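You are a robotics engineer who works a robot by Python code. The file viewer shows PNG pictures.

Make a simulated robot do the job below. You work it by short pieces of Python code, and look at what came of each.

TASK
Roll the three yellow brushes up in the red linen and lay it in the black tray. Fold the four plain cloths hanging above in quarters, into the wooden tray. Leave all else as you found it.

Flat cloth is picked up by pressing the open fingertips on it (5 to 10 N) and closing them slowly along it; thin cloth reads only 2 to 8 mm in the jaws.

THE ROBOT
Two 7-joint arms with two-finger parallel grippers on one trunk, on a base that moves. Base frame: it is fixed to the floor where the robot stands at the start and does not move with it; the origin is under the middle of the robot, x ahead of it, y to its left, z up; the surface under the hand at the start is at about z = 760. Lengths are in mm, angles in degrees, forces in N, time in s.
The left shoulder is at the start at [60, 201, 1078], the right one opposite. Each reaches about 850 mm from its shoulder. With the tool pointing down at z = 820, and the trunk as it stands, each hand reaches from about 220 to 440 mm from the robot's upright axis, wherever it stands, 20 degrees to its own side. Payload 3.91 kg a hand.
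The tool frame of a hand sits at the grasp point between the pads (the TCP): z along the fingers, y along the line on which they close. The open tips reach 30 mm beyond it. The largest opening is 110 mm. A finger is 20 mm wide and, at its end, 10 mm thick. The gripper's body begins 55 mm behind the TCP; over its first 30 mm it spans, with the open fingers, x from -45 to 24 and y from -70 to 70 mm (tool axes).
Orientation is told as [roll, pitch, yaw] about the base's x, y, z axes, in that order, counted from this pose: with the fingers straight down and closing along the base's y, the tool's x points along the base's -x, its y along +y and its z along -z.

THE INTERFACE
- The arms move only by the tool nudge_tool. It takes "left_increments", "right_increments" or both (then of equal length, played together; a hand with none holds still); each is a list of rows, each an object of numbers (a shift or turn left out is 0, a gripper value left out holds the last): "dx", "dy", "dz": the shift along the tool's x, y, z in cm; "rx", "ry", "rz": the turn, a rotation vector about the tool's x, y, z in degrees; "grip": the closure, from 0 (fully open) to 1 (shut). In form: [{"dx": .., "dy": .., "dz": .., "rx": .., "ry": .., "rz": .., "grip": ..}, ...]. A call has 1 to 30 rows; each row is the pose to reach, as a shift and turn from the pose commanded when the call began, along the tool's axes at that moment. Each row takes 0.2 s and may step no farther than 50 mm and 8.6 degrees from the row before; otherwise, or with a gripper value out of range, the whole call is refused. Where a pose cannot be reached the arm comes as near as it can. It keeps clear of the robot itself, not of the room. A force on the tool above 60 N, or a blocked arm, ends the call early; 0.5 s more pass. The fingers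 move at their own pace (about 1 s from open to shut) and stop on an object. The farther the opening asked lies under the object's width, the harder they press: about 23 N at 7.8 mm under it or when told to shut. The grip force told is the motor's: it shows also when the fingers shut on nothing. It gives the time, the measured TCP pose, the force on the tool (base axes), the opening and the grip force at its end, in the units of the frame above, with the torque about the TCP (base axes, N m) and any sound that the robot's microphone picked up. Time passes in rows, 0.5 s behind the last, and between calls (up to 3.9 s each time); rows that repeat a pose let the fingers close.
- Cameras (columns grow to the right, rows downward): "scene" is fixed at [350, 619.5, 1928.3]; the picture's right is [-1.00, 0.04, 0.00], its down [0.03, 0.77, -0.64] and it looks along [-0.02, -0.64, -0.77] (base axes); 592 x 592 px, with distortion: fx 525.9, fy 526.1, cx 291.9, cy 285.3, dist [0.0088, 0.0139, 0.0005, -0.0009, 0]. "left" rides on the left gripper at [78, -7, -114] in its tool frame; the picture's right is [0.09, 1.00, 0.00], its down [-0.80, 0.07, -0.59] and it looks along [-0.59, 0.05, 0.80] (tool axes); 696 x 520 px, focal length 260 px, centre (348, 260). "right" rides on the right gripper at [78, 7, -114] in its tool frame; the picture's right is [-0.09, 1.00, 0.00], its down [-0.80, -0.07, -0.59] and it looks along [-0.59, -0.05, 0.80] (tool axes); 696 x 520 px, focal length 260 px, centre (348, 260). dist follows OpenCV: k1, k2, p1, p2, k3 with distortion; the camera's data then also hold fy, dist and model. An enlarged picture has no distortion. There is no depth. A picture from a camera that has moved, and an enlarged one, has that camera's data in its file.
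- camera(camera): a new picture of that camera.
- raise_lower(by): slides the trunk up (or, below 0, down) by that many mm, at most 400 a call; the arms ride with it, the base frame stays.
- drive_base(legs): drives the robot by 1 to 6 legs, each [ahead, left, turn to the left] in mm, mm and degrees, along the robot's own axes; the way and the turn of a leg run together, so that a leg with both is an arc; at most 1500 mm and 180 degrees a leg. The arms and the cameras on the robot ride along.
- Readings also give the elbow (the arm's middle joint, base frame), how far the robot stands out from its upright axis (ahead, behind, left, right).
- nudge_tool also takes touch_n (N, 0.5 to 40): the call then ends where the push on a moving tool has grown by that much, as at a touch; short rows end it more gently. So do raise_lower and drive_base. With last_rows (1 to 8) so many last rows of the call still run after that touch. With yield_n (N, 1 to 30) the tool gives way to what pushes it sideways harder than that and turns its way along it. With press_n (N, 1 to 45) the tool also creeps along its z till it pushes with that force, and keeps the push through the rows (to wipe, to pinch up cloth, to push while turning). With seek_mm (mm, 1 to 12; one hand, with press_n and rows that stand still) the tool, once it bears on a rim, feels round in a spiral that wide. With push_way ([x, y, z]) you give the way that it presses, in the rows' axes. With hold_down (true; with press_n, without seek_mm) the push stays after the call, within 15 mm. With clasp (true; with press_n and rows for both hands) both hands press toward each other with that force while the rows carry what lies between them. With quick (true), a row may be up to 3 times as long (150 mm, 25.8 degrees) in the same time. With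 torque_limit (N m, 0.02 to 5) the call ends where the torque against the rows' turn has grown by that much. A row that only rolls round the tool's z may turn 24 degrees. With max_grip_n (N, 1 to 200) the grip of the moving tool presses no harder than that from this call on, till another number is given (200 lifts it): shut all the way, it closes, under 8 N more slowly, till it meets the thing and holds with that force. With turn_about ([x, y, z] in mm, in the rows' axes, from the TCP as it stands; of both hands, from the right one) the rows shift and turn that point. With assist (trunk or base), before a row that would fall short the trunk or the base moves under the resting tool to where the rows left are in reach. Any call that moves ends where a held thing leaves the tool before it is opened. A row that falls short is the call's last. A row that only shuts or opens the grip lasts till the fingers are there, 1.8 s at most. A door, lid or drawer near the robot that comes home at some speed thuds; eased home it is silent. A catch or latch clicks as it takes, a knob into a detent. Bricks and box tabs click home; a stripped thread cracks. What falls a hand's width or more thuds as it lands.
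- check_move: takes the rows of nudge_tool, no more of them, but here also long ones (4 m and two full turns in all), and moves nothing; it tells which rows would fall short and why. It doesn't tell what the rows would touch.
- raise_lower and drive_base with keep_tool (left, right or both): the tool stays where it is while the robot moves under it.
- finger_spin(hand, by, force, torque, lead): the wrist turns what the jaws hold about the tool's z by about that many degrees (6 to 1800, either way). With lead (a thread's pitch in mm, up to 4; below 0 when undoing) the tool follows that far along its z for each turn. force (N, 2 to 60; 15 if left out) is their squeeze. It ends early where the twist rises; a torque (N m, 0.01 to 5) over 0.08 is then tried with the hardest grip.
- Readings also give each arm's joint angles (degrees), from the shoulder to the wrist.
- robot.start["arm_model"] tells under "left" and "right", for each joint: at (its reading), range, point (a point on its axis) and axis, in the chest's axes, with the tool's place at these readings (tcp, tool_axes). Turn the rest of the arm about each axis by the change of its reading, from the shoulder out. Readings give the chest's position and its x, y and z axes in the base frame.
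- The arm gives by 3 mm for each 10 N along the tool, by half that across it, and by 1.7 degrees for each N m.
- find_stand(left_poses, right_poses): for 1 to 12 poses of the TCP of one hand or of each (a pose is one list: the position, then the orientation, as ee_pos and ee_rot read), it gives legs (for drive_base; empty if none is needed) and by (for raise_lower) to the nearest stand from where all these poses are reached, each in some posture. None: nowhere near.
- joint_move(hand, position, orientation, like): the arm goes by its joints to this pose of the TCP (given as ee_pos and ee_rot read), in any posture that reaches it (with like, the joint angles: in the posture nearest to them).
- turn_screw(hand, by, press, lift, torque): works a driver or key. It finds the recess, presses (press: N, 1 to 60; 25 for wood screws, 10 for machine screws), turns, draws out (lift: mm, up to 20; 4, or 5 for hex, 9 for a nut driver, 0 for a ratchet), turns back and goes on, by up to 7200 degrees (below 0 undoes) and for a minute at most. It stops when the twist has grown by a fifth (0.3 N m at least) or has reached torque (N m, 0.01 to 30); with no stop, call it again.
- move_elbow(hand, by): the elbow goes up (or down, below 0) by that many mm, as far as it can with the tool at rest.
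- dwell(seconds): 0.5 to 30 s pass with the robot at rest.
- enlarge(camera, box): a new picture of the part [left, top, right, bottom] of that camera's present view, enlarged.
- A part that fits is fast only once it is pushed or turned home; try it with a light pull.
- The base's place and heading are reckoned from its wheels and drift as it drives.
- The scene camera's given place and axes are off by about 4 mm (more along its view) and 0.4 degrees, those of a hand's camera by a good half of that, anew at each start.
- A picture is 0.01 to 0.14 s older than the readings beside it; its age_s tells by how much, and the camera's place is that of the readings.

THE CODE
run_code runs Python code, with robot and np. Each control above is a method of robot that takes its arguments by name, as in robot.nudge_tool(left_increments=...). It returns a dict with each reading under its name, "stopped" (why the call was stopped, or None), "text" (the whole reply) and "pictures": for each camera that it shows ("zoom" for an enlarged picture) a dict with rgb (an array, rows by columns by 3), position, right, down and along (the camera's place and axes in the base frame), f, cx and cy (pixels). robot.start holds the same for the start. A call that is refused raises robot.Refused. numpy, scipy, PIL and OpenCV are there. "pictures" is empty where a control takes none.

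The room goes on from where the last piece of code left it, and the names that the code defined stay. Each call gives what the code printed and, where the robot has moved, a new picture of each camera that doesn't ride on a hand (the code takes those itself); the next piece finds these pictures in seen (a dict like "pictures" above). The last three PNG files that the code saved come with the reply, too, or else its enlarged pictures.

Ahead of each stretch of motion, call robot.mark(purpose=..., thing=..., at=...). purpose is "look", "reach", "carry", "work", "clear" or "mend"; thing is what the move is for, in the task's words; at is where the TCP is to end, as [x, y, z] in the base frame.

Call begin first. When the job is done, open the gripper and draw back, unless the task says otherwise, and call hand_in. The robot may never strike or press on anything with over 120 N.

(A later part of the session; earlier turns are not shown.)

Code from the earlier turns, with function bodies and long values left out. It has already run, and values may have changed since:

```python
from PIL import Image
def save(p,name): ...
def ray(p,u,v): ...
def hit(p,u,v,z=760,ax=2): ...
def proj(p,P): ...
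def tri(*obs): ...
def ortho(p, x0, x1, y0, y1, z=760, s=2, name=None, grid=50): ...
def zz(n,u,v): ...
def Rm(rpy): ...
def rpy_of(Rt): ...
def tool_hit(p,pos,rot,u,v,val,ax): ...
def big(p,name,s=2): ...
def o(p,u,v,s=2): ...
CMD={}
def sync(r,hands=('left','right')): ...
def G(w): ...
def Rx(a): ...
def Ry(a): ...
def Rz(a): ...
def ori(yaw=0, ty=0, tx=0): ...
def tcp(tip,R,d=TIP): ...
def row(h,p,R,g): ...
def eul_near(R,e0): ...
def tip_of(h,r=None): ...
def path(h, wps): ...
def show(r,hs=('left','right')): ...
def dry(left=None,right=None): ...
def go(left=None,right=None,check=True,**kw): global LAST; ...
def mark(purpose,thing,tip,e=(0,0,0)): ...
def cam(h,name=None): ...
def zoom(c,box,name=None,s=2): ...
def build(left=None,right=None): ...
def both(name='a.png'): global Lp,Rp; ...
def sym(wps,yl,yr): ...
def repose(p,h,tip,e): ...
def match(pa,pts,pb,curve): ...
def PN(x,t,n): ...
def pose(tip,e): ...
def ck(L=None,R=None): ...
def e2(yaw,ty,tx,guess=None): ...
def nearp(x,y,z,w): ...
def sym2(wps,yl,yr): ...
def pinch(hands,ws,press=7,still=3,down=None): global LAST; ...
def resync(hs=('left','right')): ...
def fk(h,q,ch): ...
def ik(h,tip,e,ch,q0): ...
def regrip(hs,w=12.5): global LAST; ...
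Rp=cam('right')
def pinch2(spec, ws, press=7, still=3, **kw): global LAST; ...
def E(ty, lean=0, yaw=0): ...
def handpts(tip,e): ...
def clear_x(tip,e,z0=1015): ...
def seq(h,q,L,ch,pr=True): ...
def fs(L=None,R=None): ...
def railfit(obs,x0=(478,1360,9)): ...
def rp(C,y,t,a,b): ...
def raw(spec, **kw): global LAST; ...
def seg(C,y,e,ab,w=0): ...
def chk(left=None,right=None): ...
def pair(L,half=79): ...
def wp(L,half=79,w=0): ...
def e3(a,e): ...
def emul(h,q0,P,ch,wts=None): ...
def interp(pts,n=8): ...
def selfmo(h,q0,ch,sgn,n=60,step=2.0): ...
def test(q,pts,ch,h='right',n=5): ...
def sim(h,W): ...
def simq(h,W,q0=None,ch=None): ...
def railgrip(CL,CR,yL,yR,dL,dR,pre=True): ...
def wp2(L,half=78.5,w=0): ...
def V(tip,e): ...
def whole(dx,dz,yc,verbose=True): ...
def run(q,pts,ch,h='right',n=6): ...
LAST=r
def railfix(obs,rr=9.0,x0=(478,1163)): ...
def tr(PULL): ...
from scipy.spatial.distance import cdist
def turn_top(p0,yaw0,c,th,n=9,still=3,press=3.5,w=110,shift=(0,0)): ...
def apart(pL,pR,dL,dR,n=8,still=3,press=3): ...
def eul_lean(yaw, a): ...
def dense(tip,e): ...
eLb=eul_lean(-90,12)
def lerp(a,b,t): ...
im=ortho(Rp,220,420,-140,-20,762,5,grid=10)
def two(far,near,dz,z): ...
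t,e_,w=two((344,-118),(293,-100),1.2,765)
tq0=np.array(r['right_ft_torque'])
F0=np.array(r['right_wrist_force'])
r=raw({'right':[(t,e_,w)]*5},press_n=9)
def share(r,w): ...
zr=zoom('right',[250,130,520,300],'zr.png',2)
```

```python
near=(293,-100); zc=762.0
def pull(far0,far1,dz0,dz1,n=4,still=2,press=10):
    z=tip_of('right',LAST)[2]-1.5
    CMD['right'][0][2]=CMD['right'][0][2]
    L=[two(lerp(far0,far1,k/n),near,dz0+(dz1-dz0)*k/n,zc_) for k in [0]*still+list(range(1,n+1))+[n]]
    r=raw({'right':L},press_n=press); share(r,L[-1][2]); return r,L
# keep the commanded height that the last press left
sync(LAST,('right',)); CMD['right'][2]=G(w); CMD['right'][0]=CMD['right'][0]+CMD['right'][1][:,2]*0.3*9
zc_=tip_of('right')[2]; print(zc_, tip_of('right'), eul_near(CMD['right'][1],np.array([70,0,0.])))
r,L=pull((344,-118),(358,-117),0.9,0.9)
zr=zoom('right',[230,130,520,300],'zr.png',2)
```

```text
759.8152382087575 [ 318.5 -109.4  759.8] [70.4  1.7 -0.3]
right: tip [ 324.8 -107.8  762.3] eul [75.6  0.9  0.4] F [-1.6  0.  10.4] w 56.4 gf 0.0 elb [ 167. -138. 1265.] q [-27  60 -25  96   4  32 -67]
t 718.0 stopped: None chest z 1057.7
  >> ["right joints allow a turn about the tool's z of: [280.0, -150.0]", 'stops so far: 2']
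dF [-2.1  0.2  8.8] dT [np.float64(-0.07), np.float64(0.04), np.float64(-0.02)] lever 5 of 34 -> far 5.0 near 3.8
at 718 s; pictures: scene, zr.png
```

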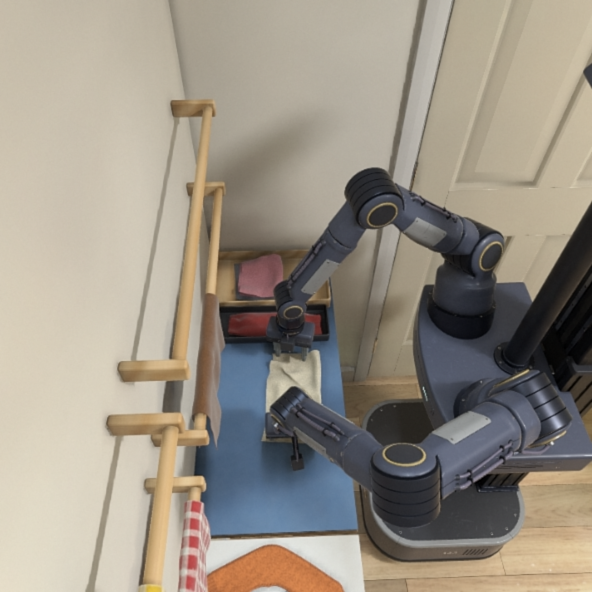

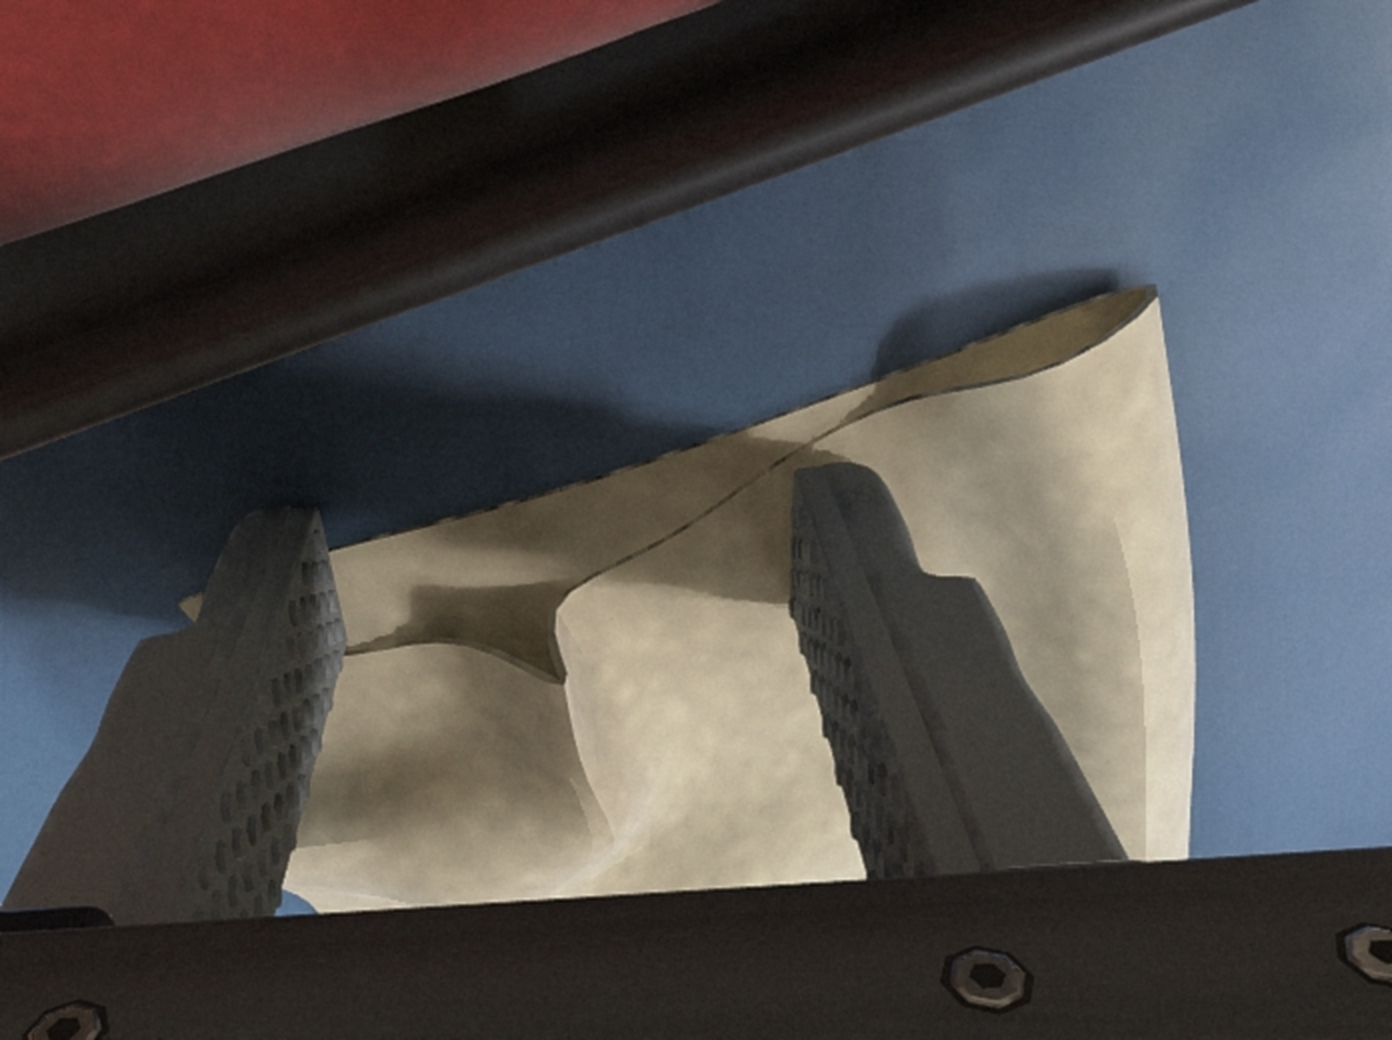

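```python
sync(LAST,('right',)); CMD['right'][2]=G(L[-1][2]); CMD['right'][0]=CMD['right'][0]+CMD['right'][1][:,2]*0.3*10
zc_=tip_of('right')[2]
r,L=pull((358,-117),(386,-117),1.0,1.15,n=7,still=1)
zr=zoom('right',[200,130,540,300],'zr.png',2); zs=zoom('scene',[220,310,340,450],'zs.png',2)
```

```text
right: tip [ 339.6 -108.5  762.3] eul [79.5  0.6 -0.1] F [-1.7 -0.1  9.2] w 84.0 gf 0.1 elb [ 172. -139. 1259.] q [-26  60 -24  93   3  34 -69]
t 720.0 stopped: None chest z 1057.7
  >> ["right joints allow a turn about the tool's z of: [290.0, -150.0]", 'stops so far: 2']
dF [-2.2  0.1  7.6] dT [np.float64(-0.06), np.float64(0.03), np.float64(-0.05)] lever 6 of 47 -> far 4.3 near 3.3
at 720 s; pictures: scene, zr.png, zs.png
```

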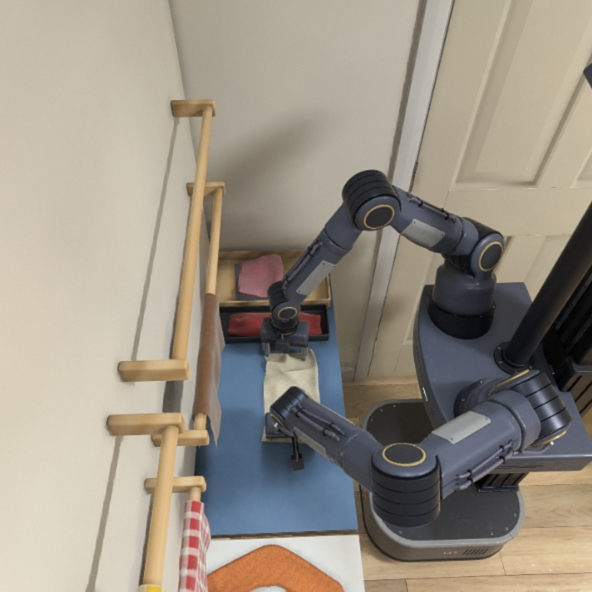

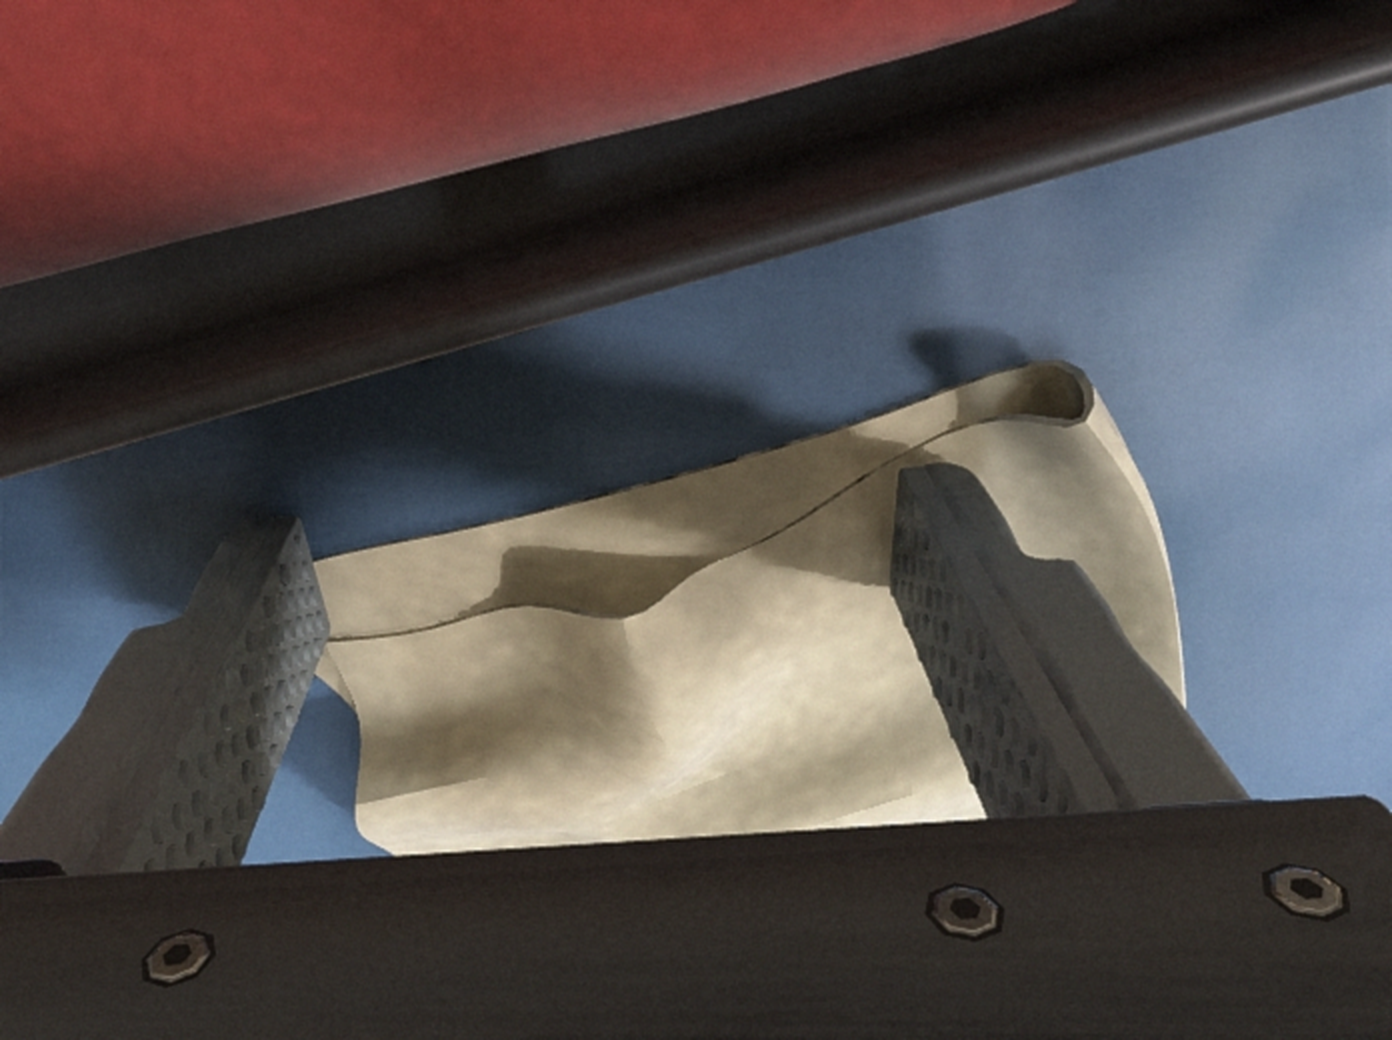

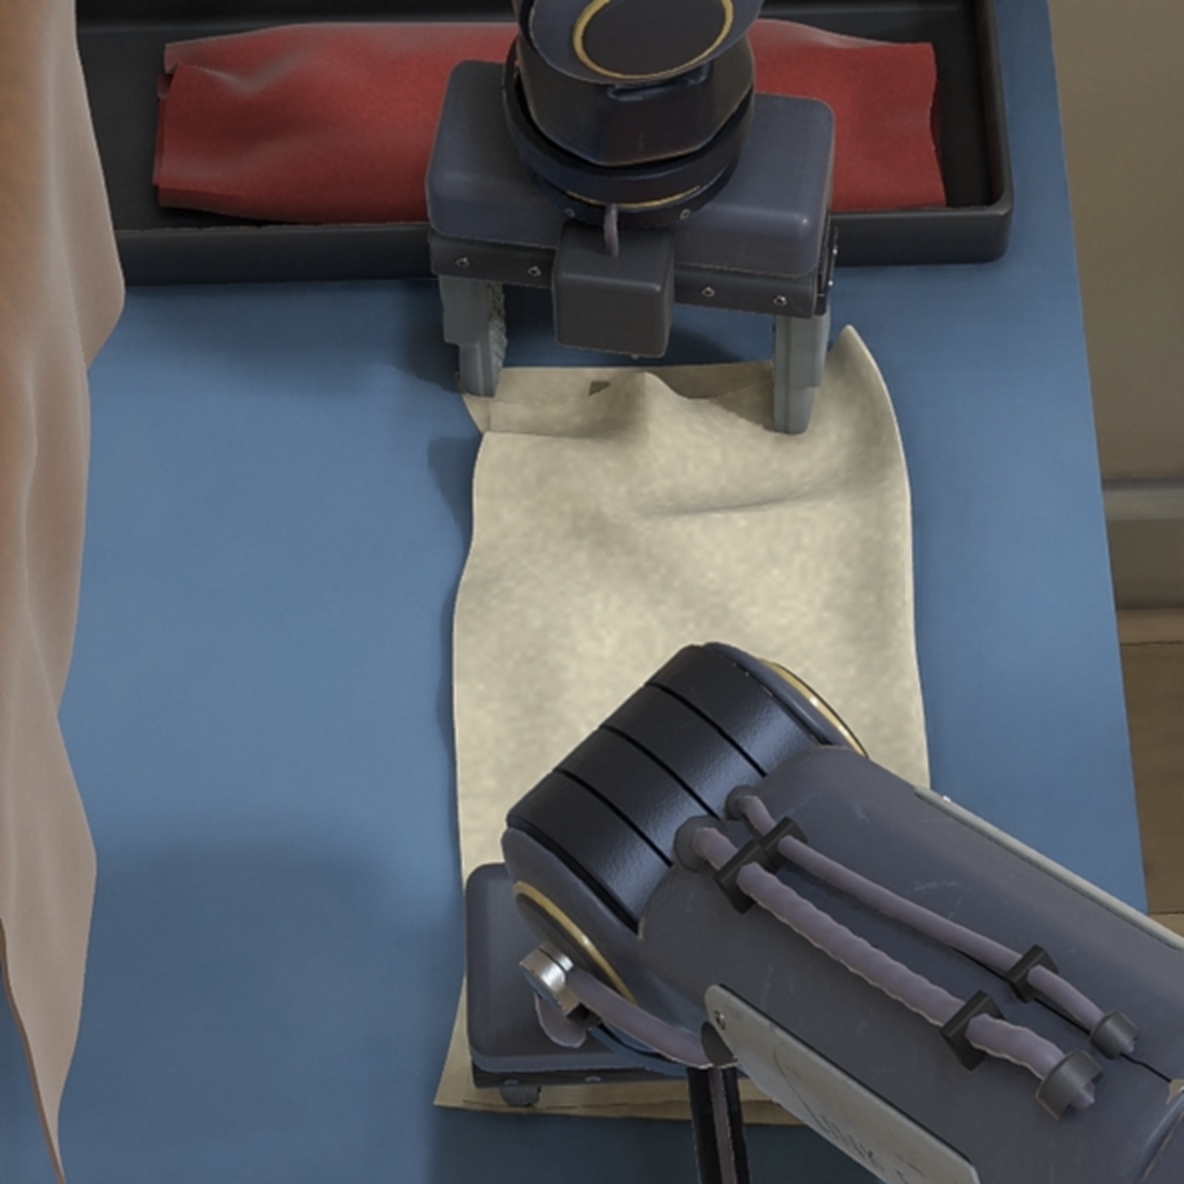

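```python
sync(LAST,('right',)); CMD['right'][2]=G(L[-1][2]); CMD['right'][0]=CMD['right'][0]+CMD['right'][1][:,2]*0.3*9
mark('mend','cream cloth',(325,-100,796),(75,0,0))
r=go(right=[(2,(339,-108,778),None,None),(3,(325,-100,798),(75,0,0),80)])
zr=zoom('right',[200,110,540,300],'zr.png',2); zs=zoom('scene',[220,310,340,450],'zs.png',2)
Image.fromarray(ortho(zs,230,430,-150,40,763,4,grid=25)).save('o.png')
```

```text
right: tip [ 325.4 -100.4  796.7] eul [75.   0.1 -0.2] F [ 0.8 -0.4  0. ] w 79.2 gf 0.0 elb [ 147. -135. 1287.] q [-31  55 -26  98   3  35 -64]
t 721.7 stopped: None chest z 1057.7
  >> ["right joints allow a turn about the tool's z of: [280.0, -150.0]", 'stops so far: 2']
at 722 s; pictures: scene, zr.png, zs.png, o.png
```

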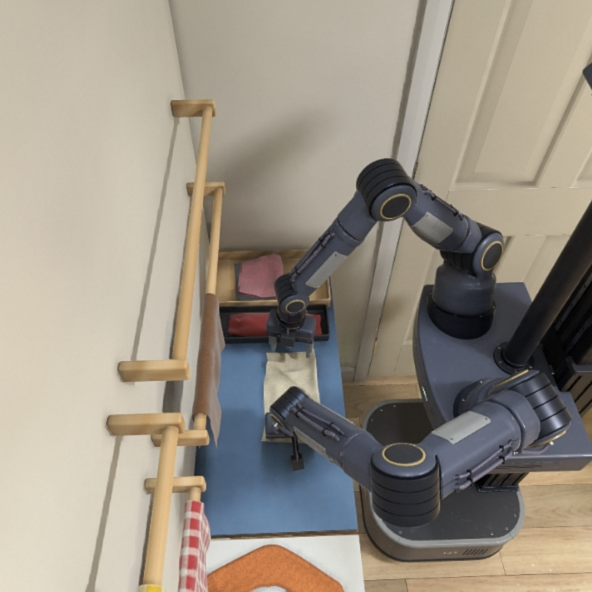

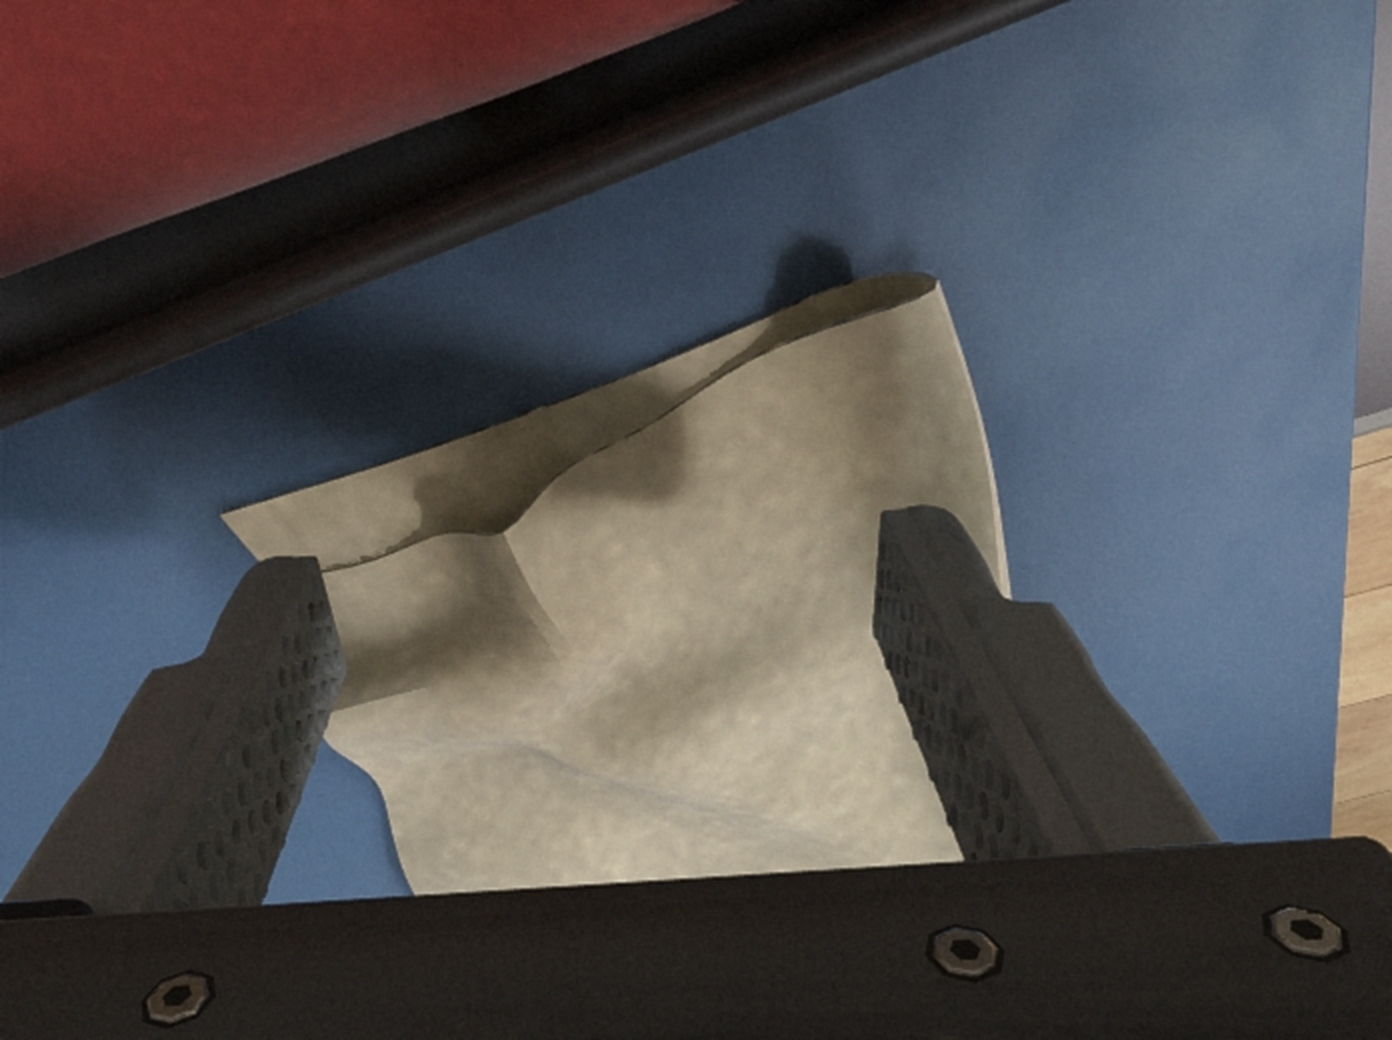

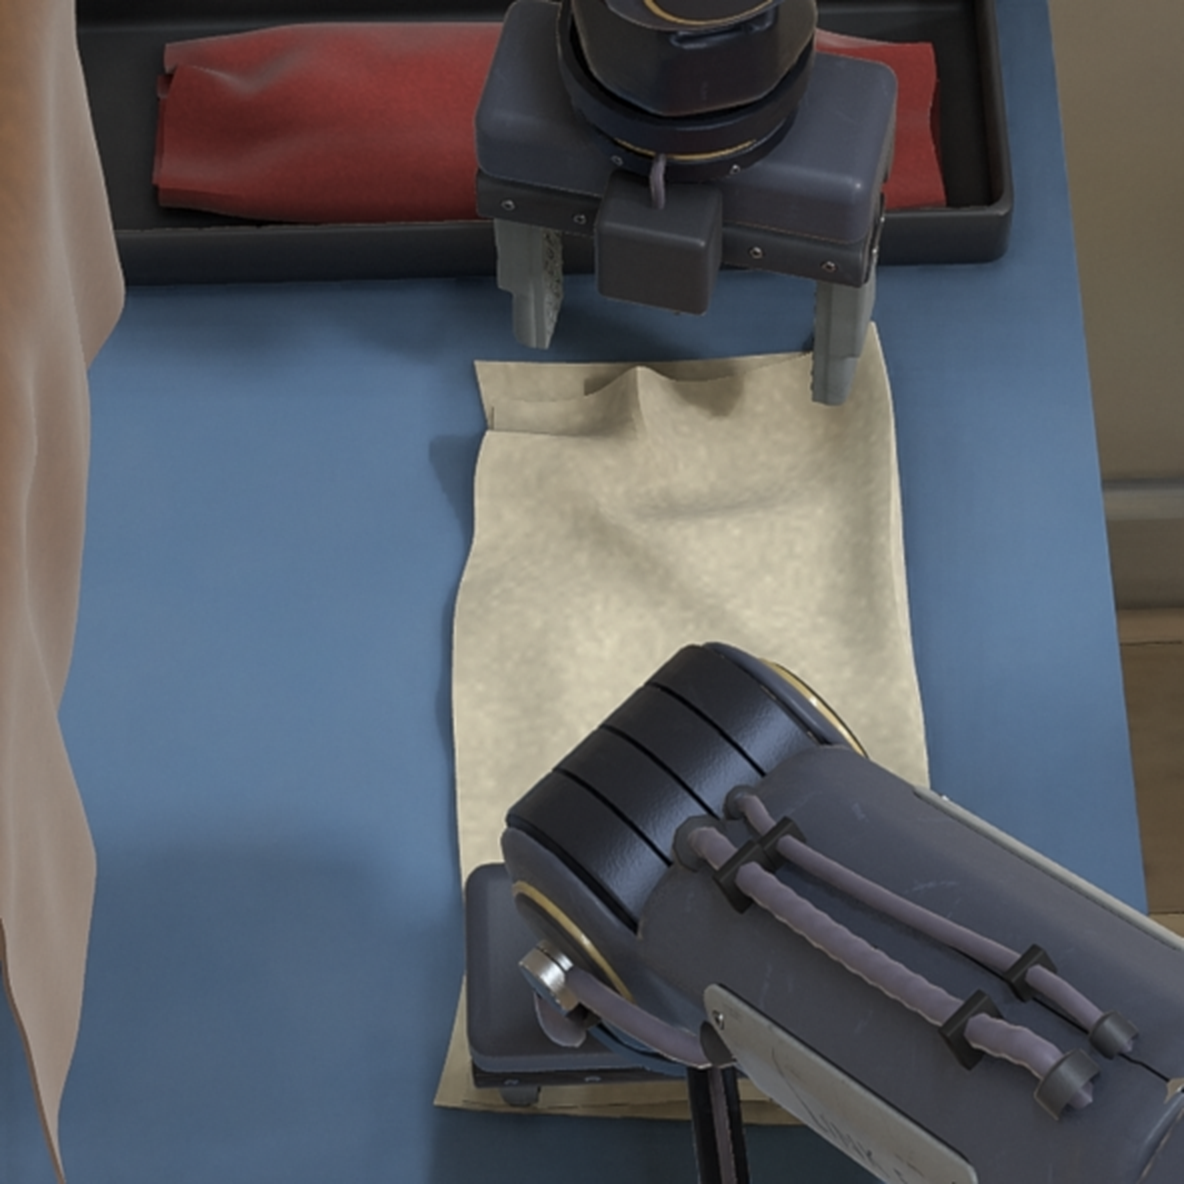

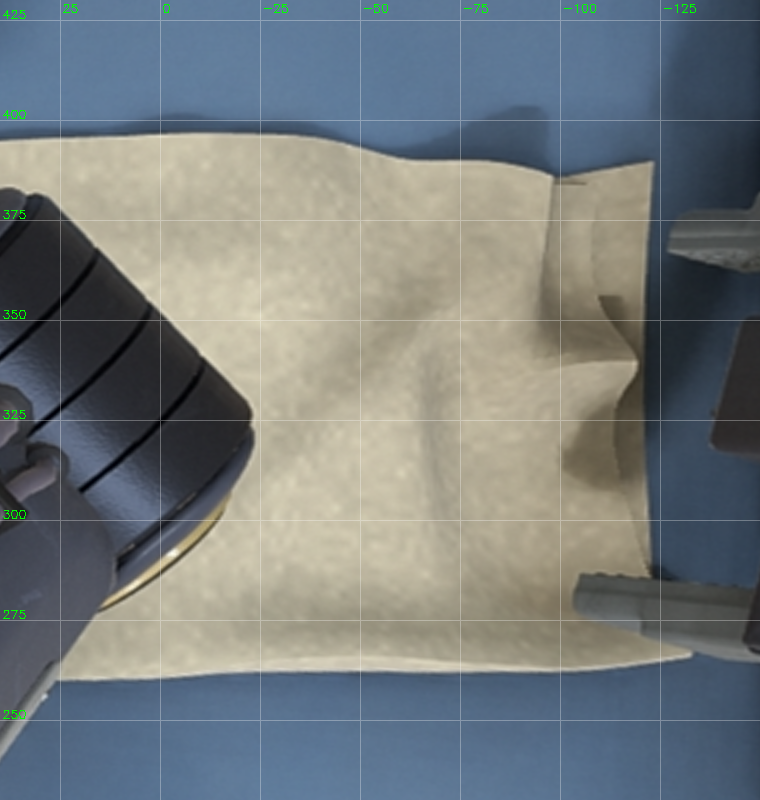

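```python
WL=[(3,(334,115,792),eLb,80),(12,(365,215,1020),(-90,-40,0),44)]
WR=[(5,(305,-80,802),(50,0,0),78),(10,(277,2,795),(0,0,0),74)]
sim('right',WR); sim('left',WL); P=path('right',WR); PL=path('left',WL)
print([round(cdist(dense(a[:3],a[3:6]),dense(v[:3],v[3:6])).min()) for a,v in zip(PL,P)], max(clear_x(v[:3],v[3:6],1030) for v in PL))
mark('reach','cream cloth',(277,2,795),(0,0,0))
r=go(left=WL,right=WR)
both('a.png'); zs=zoom('scene',[220,330,330,460],'zs.png',2)
Image.fromarray(np.hstack([ortho(Rp,230,420,-145,150,763,2.4,grid=25),ortho(zs,230,420,-145,150,763,2.4,grid=25)])).save('o.png')
```

```text
right elb y -131..-10 x<=145 z>=1274 end [  83.  -10. 1274.] qend [-56  66 -41  99  33  38   4] qmin [-56  55 -41  98   5  35 -61] qmax [-32  66 -27 101  33  38   4]
left elb y 354..380 x<=178 z>=1174 end [ -21.  354. 1351.] qend [ 32  14  44 118 -73  31 -31] qmin [ 23  14  37  97 -73  31 -44] qmax [ 32  61  44 118 -58  50 -31]
[89, 87, 86, 85, 81, 78, 74, 71, 75, 83, 92, 94, 96, 98, 99] 386
left: tip [ 364.3  214.5 1017.2] eul [-90.1 -39.9   0.6] F [ 0.   0.  -0.3] w 43.5 gf 0.0 elb [ -22.  349. 1353.] q [ 29  14  41 118 -74  31 -30]
right: tip [277.    2.  793.3] eul [-0.  0. -0.] F [ 0.7 -0.3 -0.1] w 76.2 gf 0.0 elb [  83.  -12. 1274.] q [-56  66 -40  99  32  38   4]
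t 725.3 stopped: None chest z 1057.2
  >> ["left joints allow a turn about the tool's z of: [140.0, -200.0]", "right joints allow a turn about the tool's z of: [190.0, -250.0]", 'stops so far: 2']
at 725 s; pictures: scene, a.png, zs.png, o.png
```

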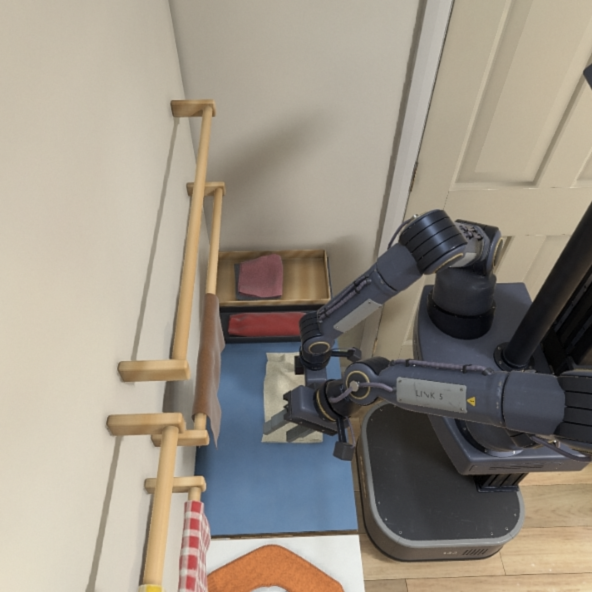

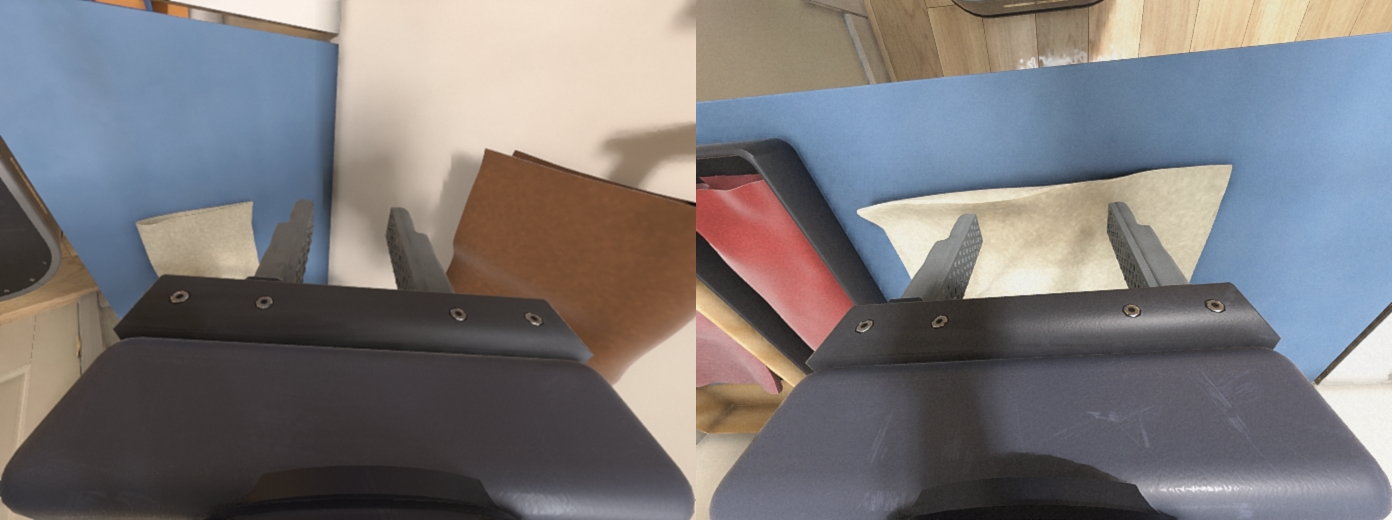

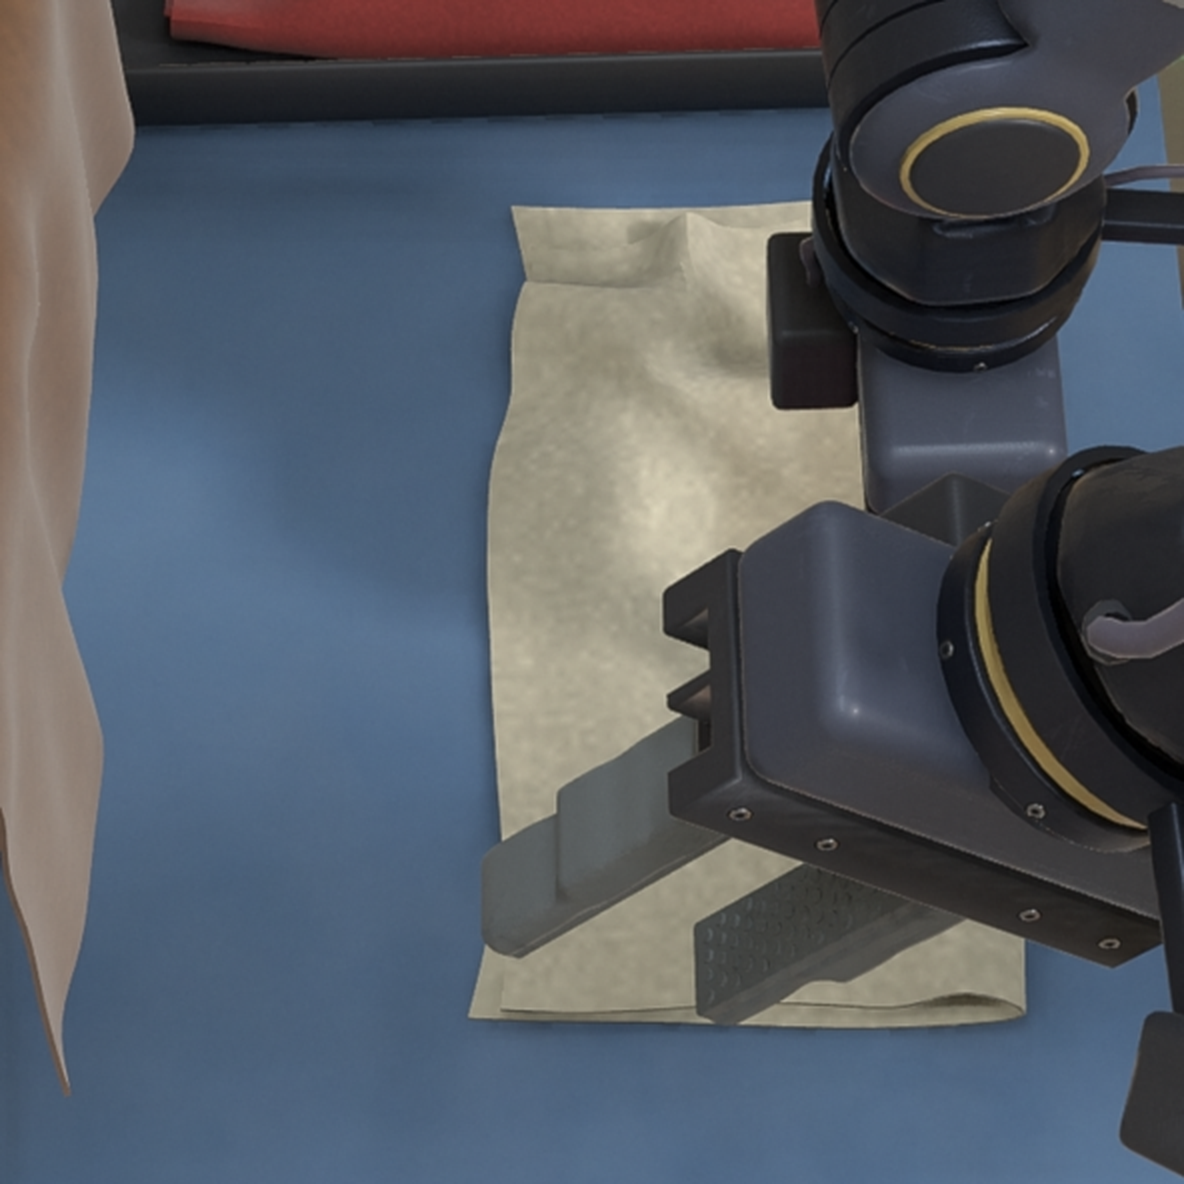

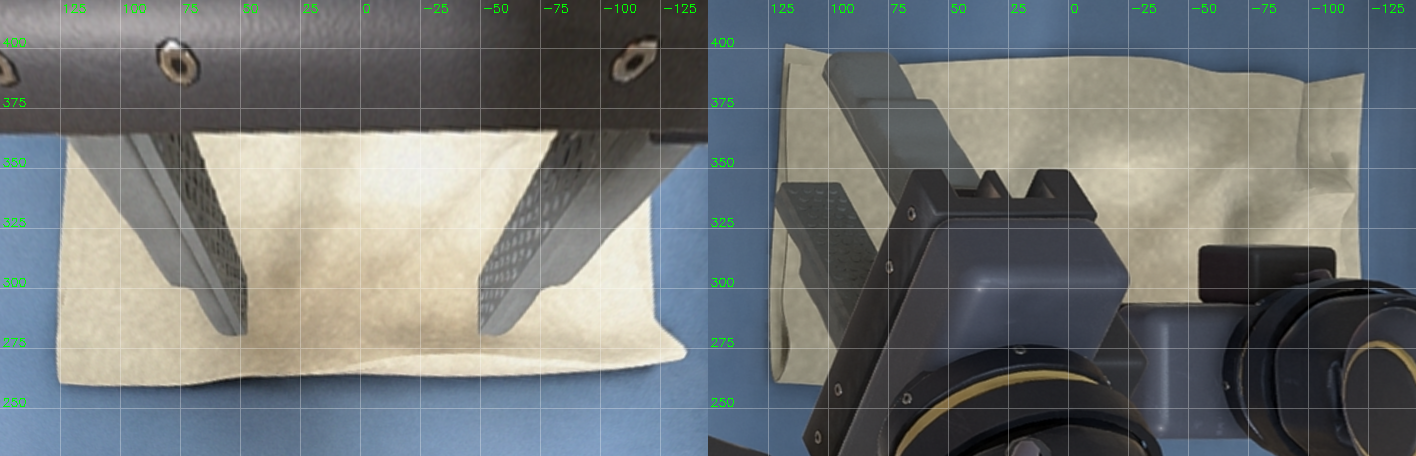

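```python
mark('work','cream cloth',(277,2,762),(0,0,0))
r=go(right=[(4,(277,2,767),(0,0,0),74)])
r=pinch2({'right':(0,0,0)},[68,61,54,47,40,34,30,30],press=7,still=3,max_grip_n=200)
zr=zoom('right',[180,120,540,300],'zr0.png',1)
mark('reach','cream cloth',(326,2,790),(0,0,0))
r=go(right=[(2,(277,2,775),(0,0,0),32),(2,(282,2,794),(0,0,0),46),(4,(326,2,792),(0,0,0),56)])
both('a.png'); zs=zoom('scene',[220,330,330,460],'zs.png',2)
Image.fromarray(np.hstack([ortho(Rp,230,420,-145,150,763,2.4,grid=25),ortho(zs,230,420,-145,150,763,2.4,grid=25)])).save('o.png')
```

```text
right: tip [277.    2.  765.4] eul [ 0.2  0.2 -0. ] F [ 0.8 -0.6  0. ] w 73.1 gf 0.2 elb [  97.   -5. 1257.] q [-54  69 -39  99  35  35   2]
t 726.7 stopped: None chest z 1057.4
  >> ["right joints allow a turn about the tool's z of: [190.0, -250.0]", 'stops so far: 2']
right: tip [277.    2.5 762.3] eul [-0.1 -0.   0.1] F [0.8 0.3 7.2] w 29.2 gf 1.8 elb [  98.   -5. 1255.] q [-53  70 -38  98  35  35   2]
t 730.7 stopped: None chest z 1057.5
  >> ['left_mean force: [-0.1, -0.04, -0.22]', 'right_mean force: [0.74, -0.45, 6.44]', "right joints allow a turn about the tool's z of: [190.0, -250.0]", 'stops so far: 2']
right: tip [326.3   1.5 791.6] eul [ 0.4 -0.1 -0.6] F [ 0.7 -0.4  0. ] w 56.8 gf 0.1 elb [ 108.  -12. 1252.] q [-51  70 -42  89  31  44   4]
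t 733.1 stopped: None chest z 1057.4
  >> ["right joints allow a turn about the tool's z of: [190.0, -240.0]", 'stops so far: 2']
at 733 s; pictures: scene, a.png, zs.png, o.png
```

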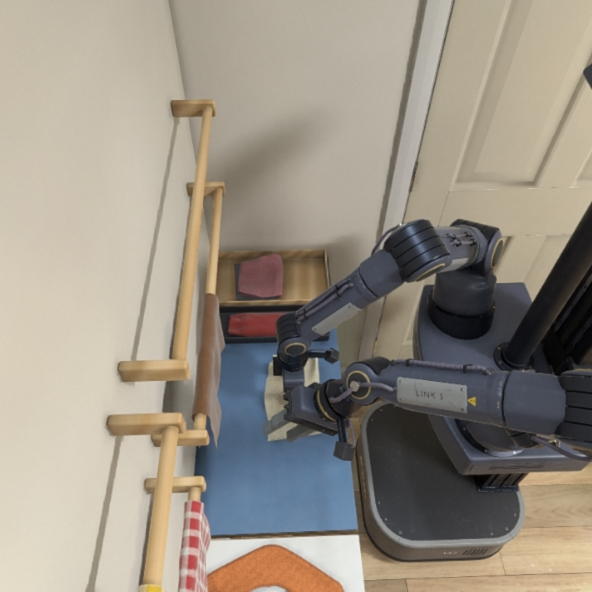

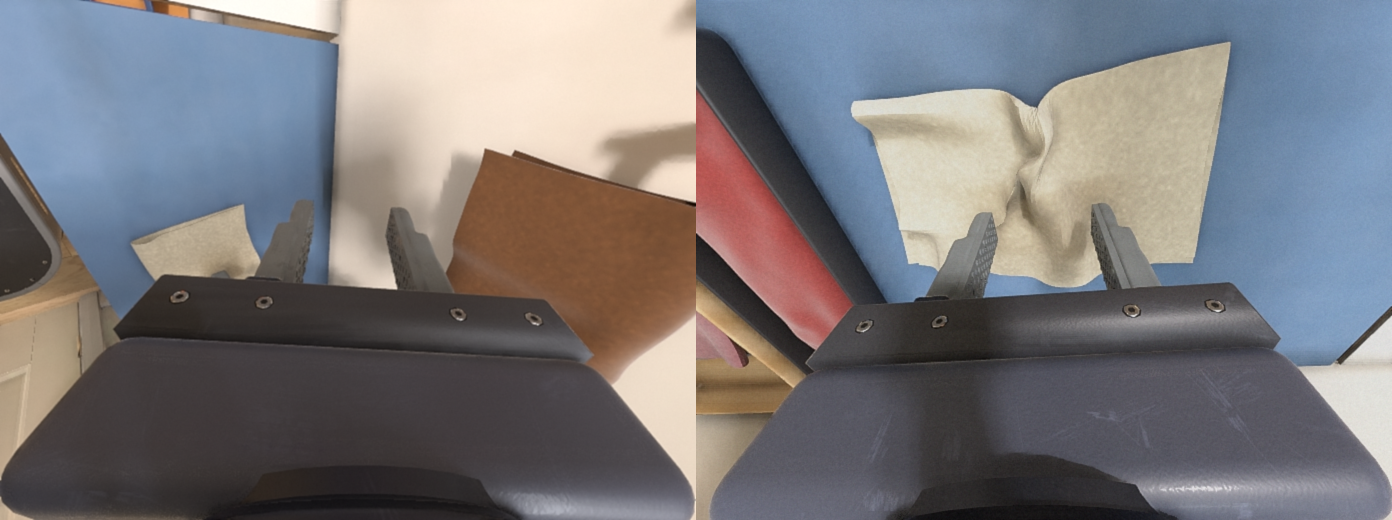

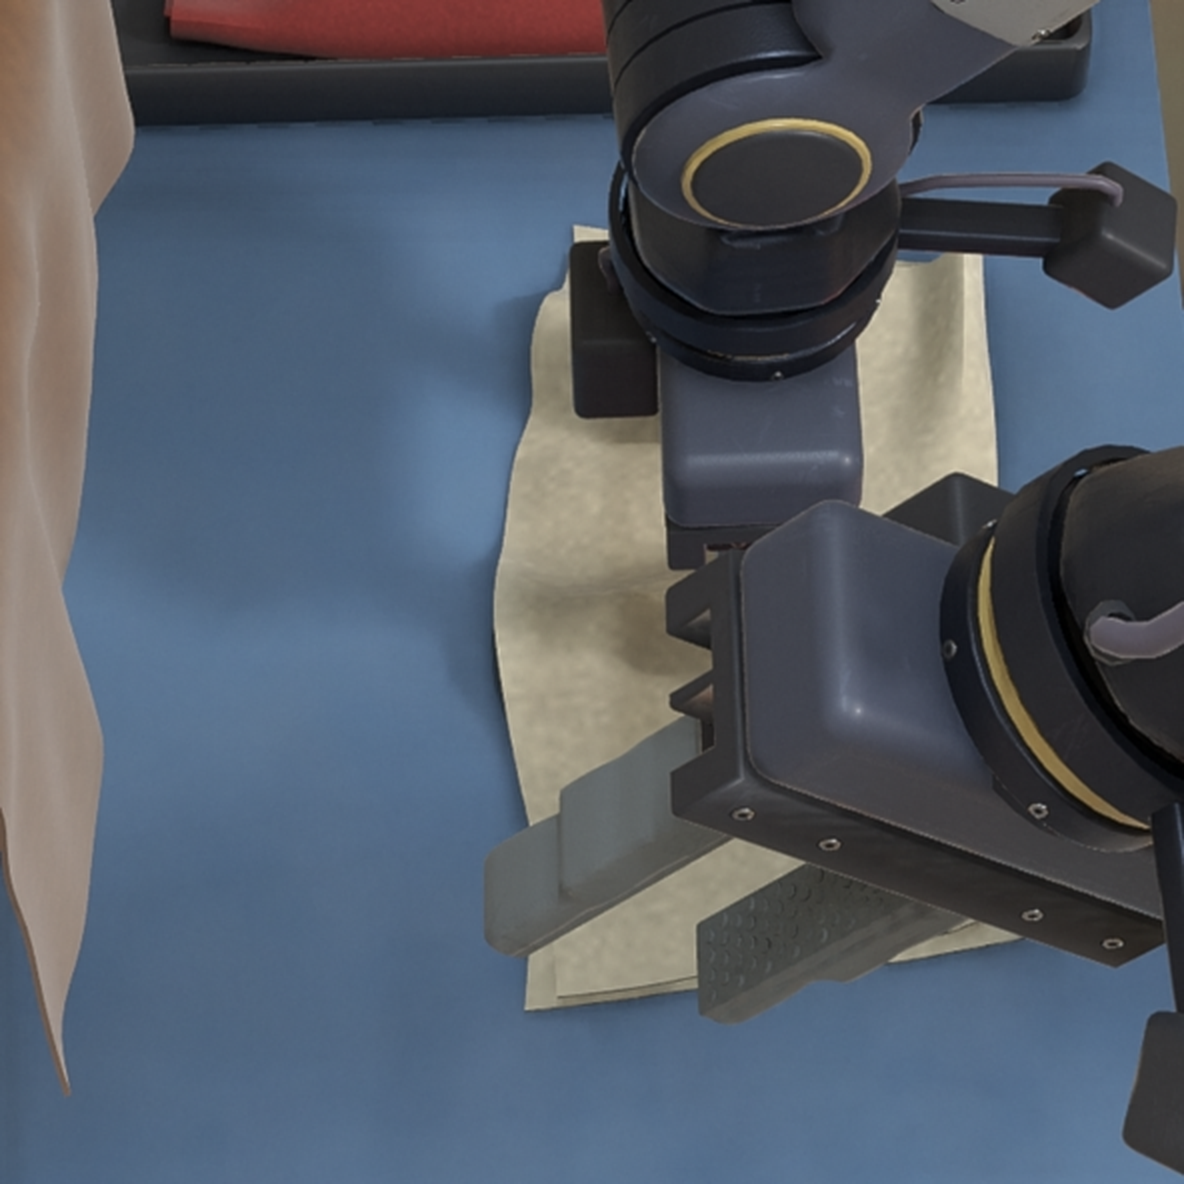

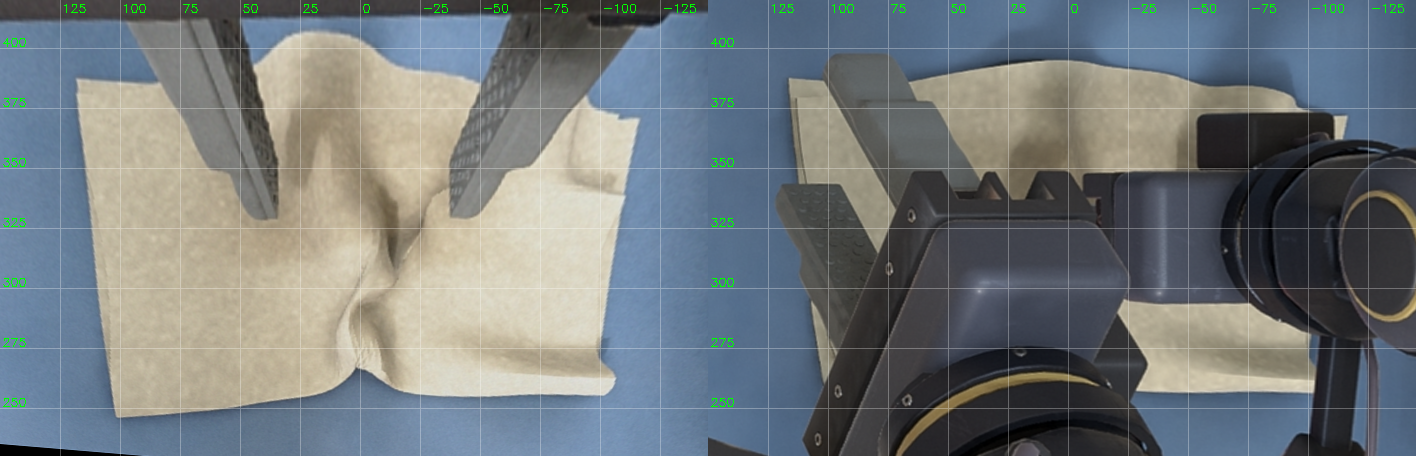

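```python
mark('reach','cream cloth',(322,3,764.5),(0,0,0))
r=go(right=[(4,(322,3.5,765.2),(0,0,0),56)])
r=go(right=[(6,None,None,8),(2,None,None,0)],max_grip_n=200)
both('a.png'); zs=zoom('scene',[220,330,330,460],'zs.png',2)
Image.fromarray(np.hstack([ortho(Rp,230,420,-145,150,763,2.4,grid=25),ortho(zs,230,420,-145,150,763,2.4,grid=25)])).save('o.png')
```

```text
right: tip [321.6   3.  764.7] eul [ 0.4 -0.  -0.2] F [ 0.4 -0.3  0.1] w 56.8 gf 0.0 elb [ 118.  -10. 1239.] q [-49  72 -39  89  32  40   3]
t 734.6 stopped: None chest z 1057.4
  >> ["right joints allow a turn about the tool's z of: [190.0, -240.0]", 'stops so far: 2']
right: tip [321.6   2.8 767.2] eul [ 0.4  0.2 -0.3] F [ 1.  -0.3  0.6] w 5.1 gf 2.9 elb [ 118.  -10. 1240.] q [-49  72 -40  89  32  41   4]
t 738.6 stopped: stopped in row 7 (right hand): the held thing left the tool; the commanded pose is now the measured one chest z 1057.4
  >> ['left_mean force: [-0.15, -0.01, -0.2]', 'right_mean force: [0.99, -0.56, 1.28]', "right joints allow a turn about the tool's z of: [190.0, -240.0]", 'stops so far: 2', 'stopped in row 7 (right hand): the held thing left the tool; the commanded pose is now the measured one']
at 739 s; pictures: scene, a.png, zs.png, o.png
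```

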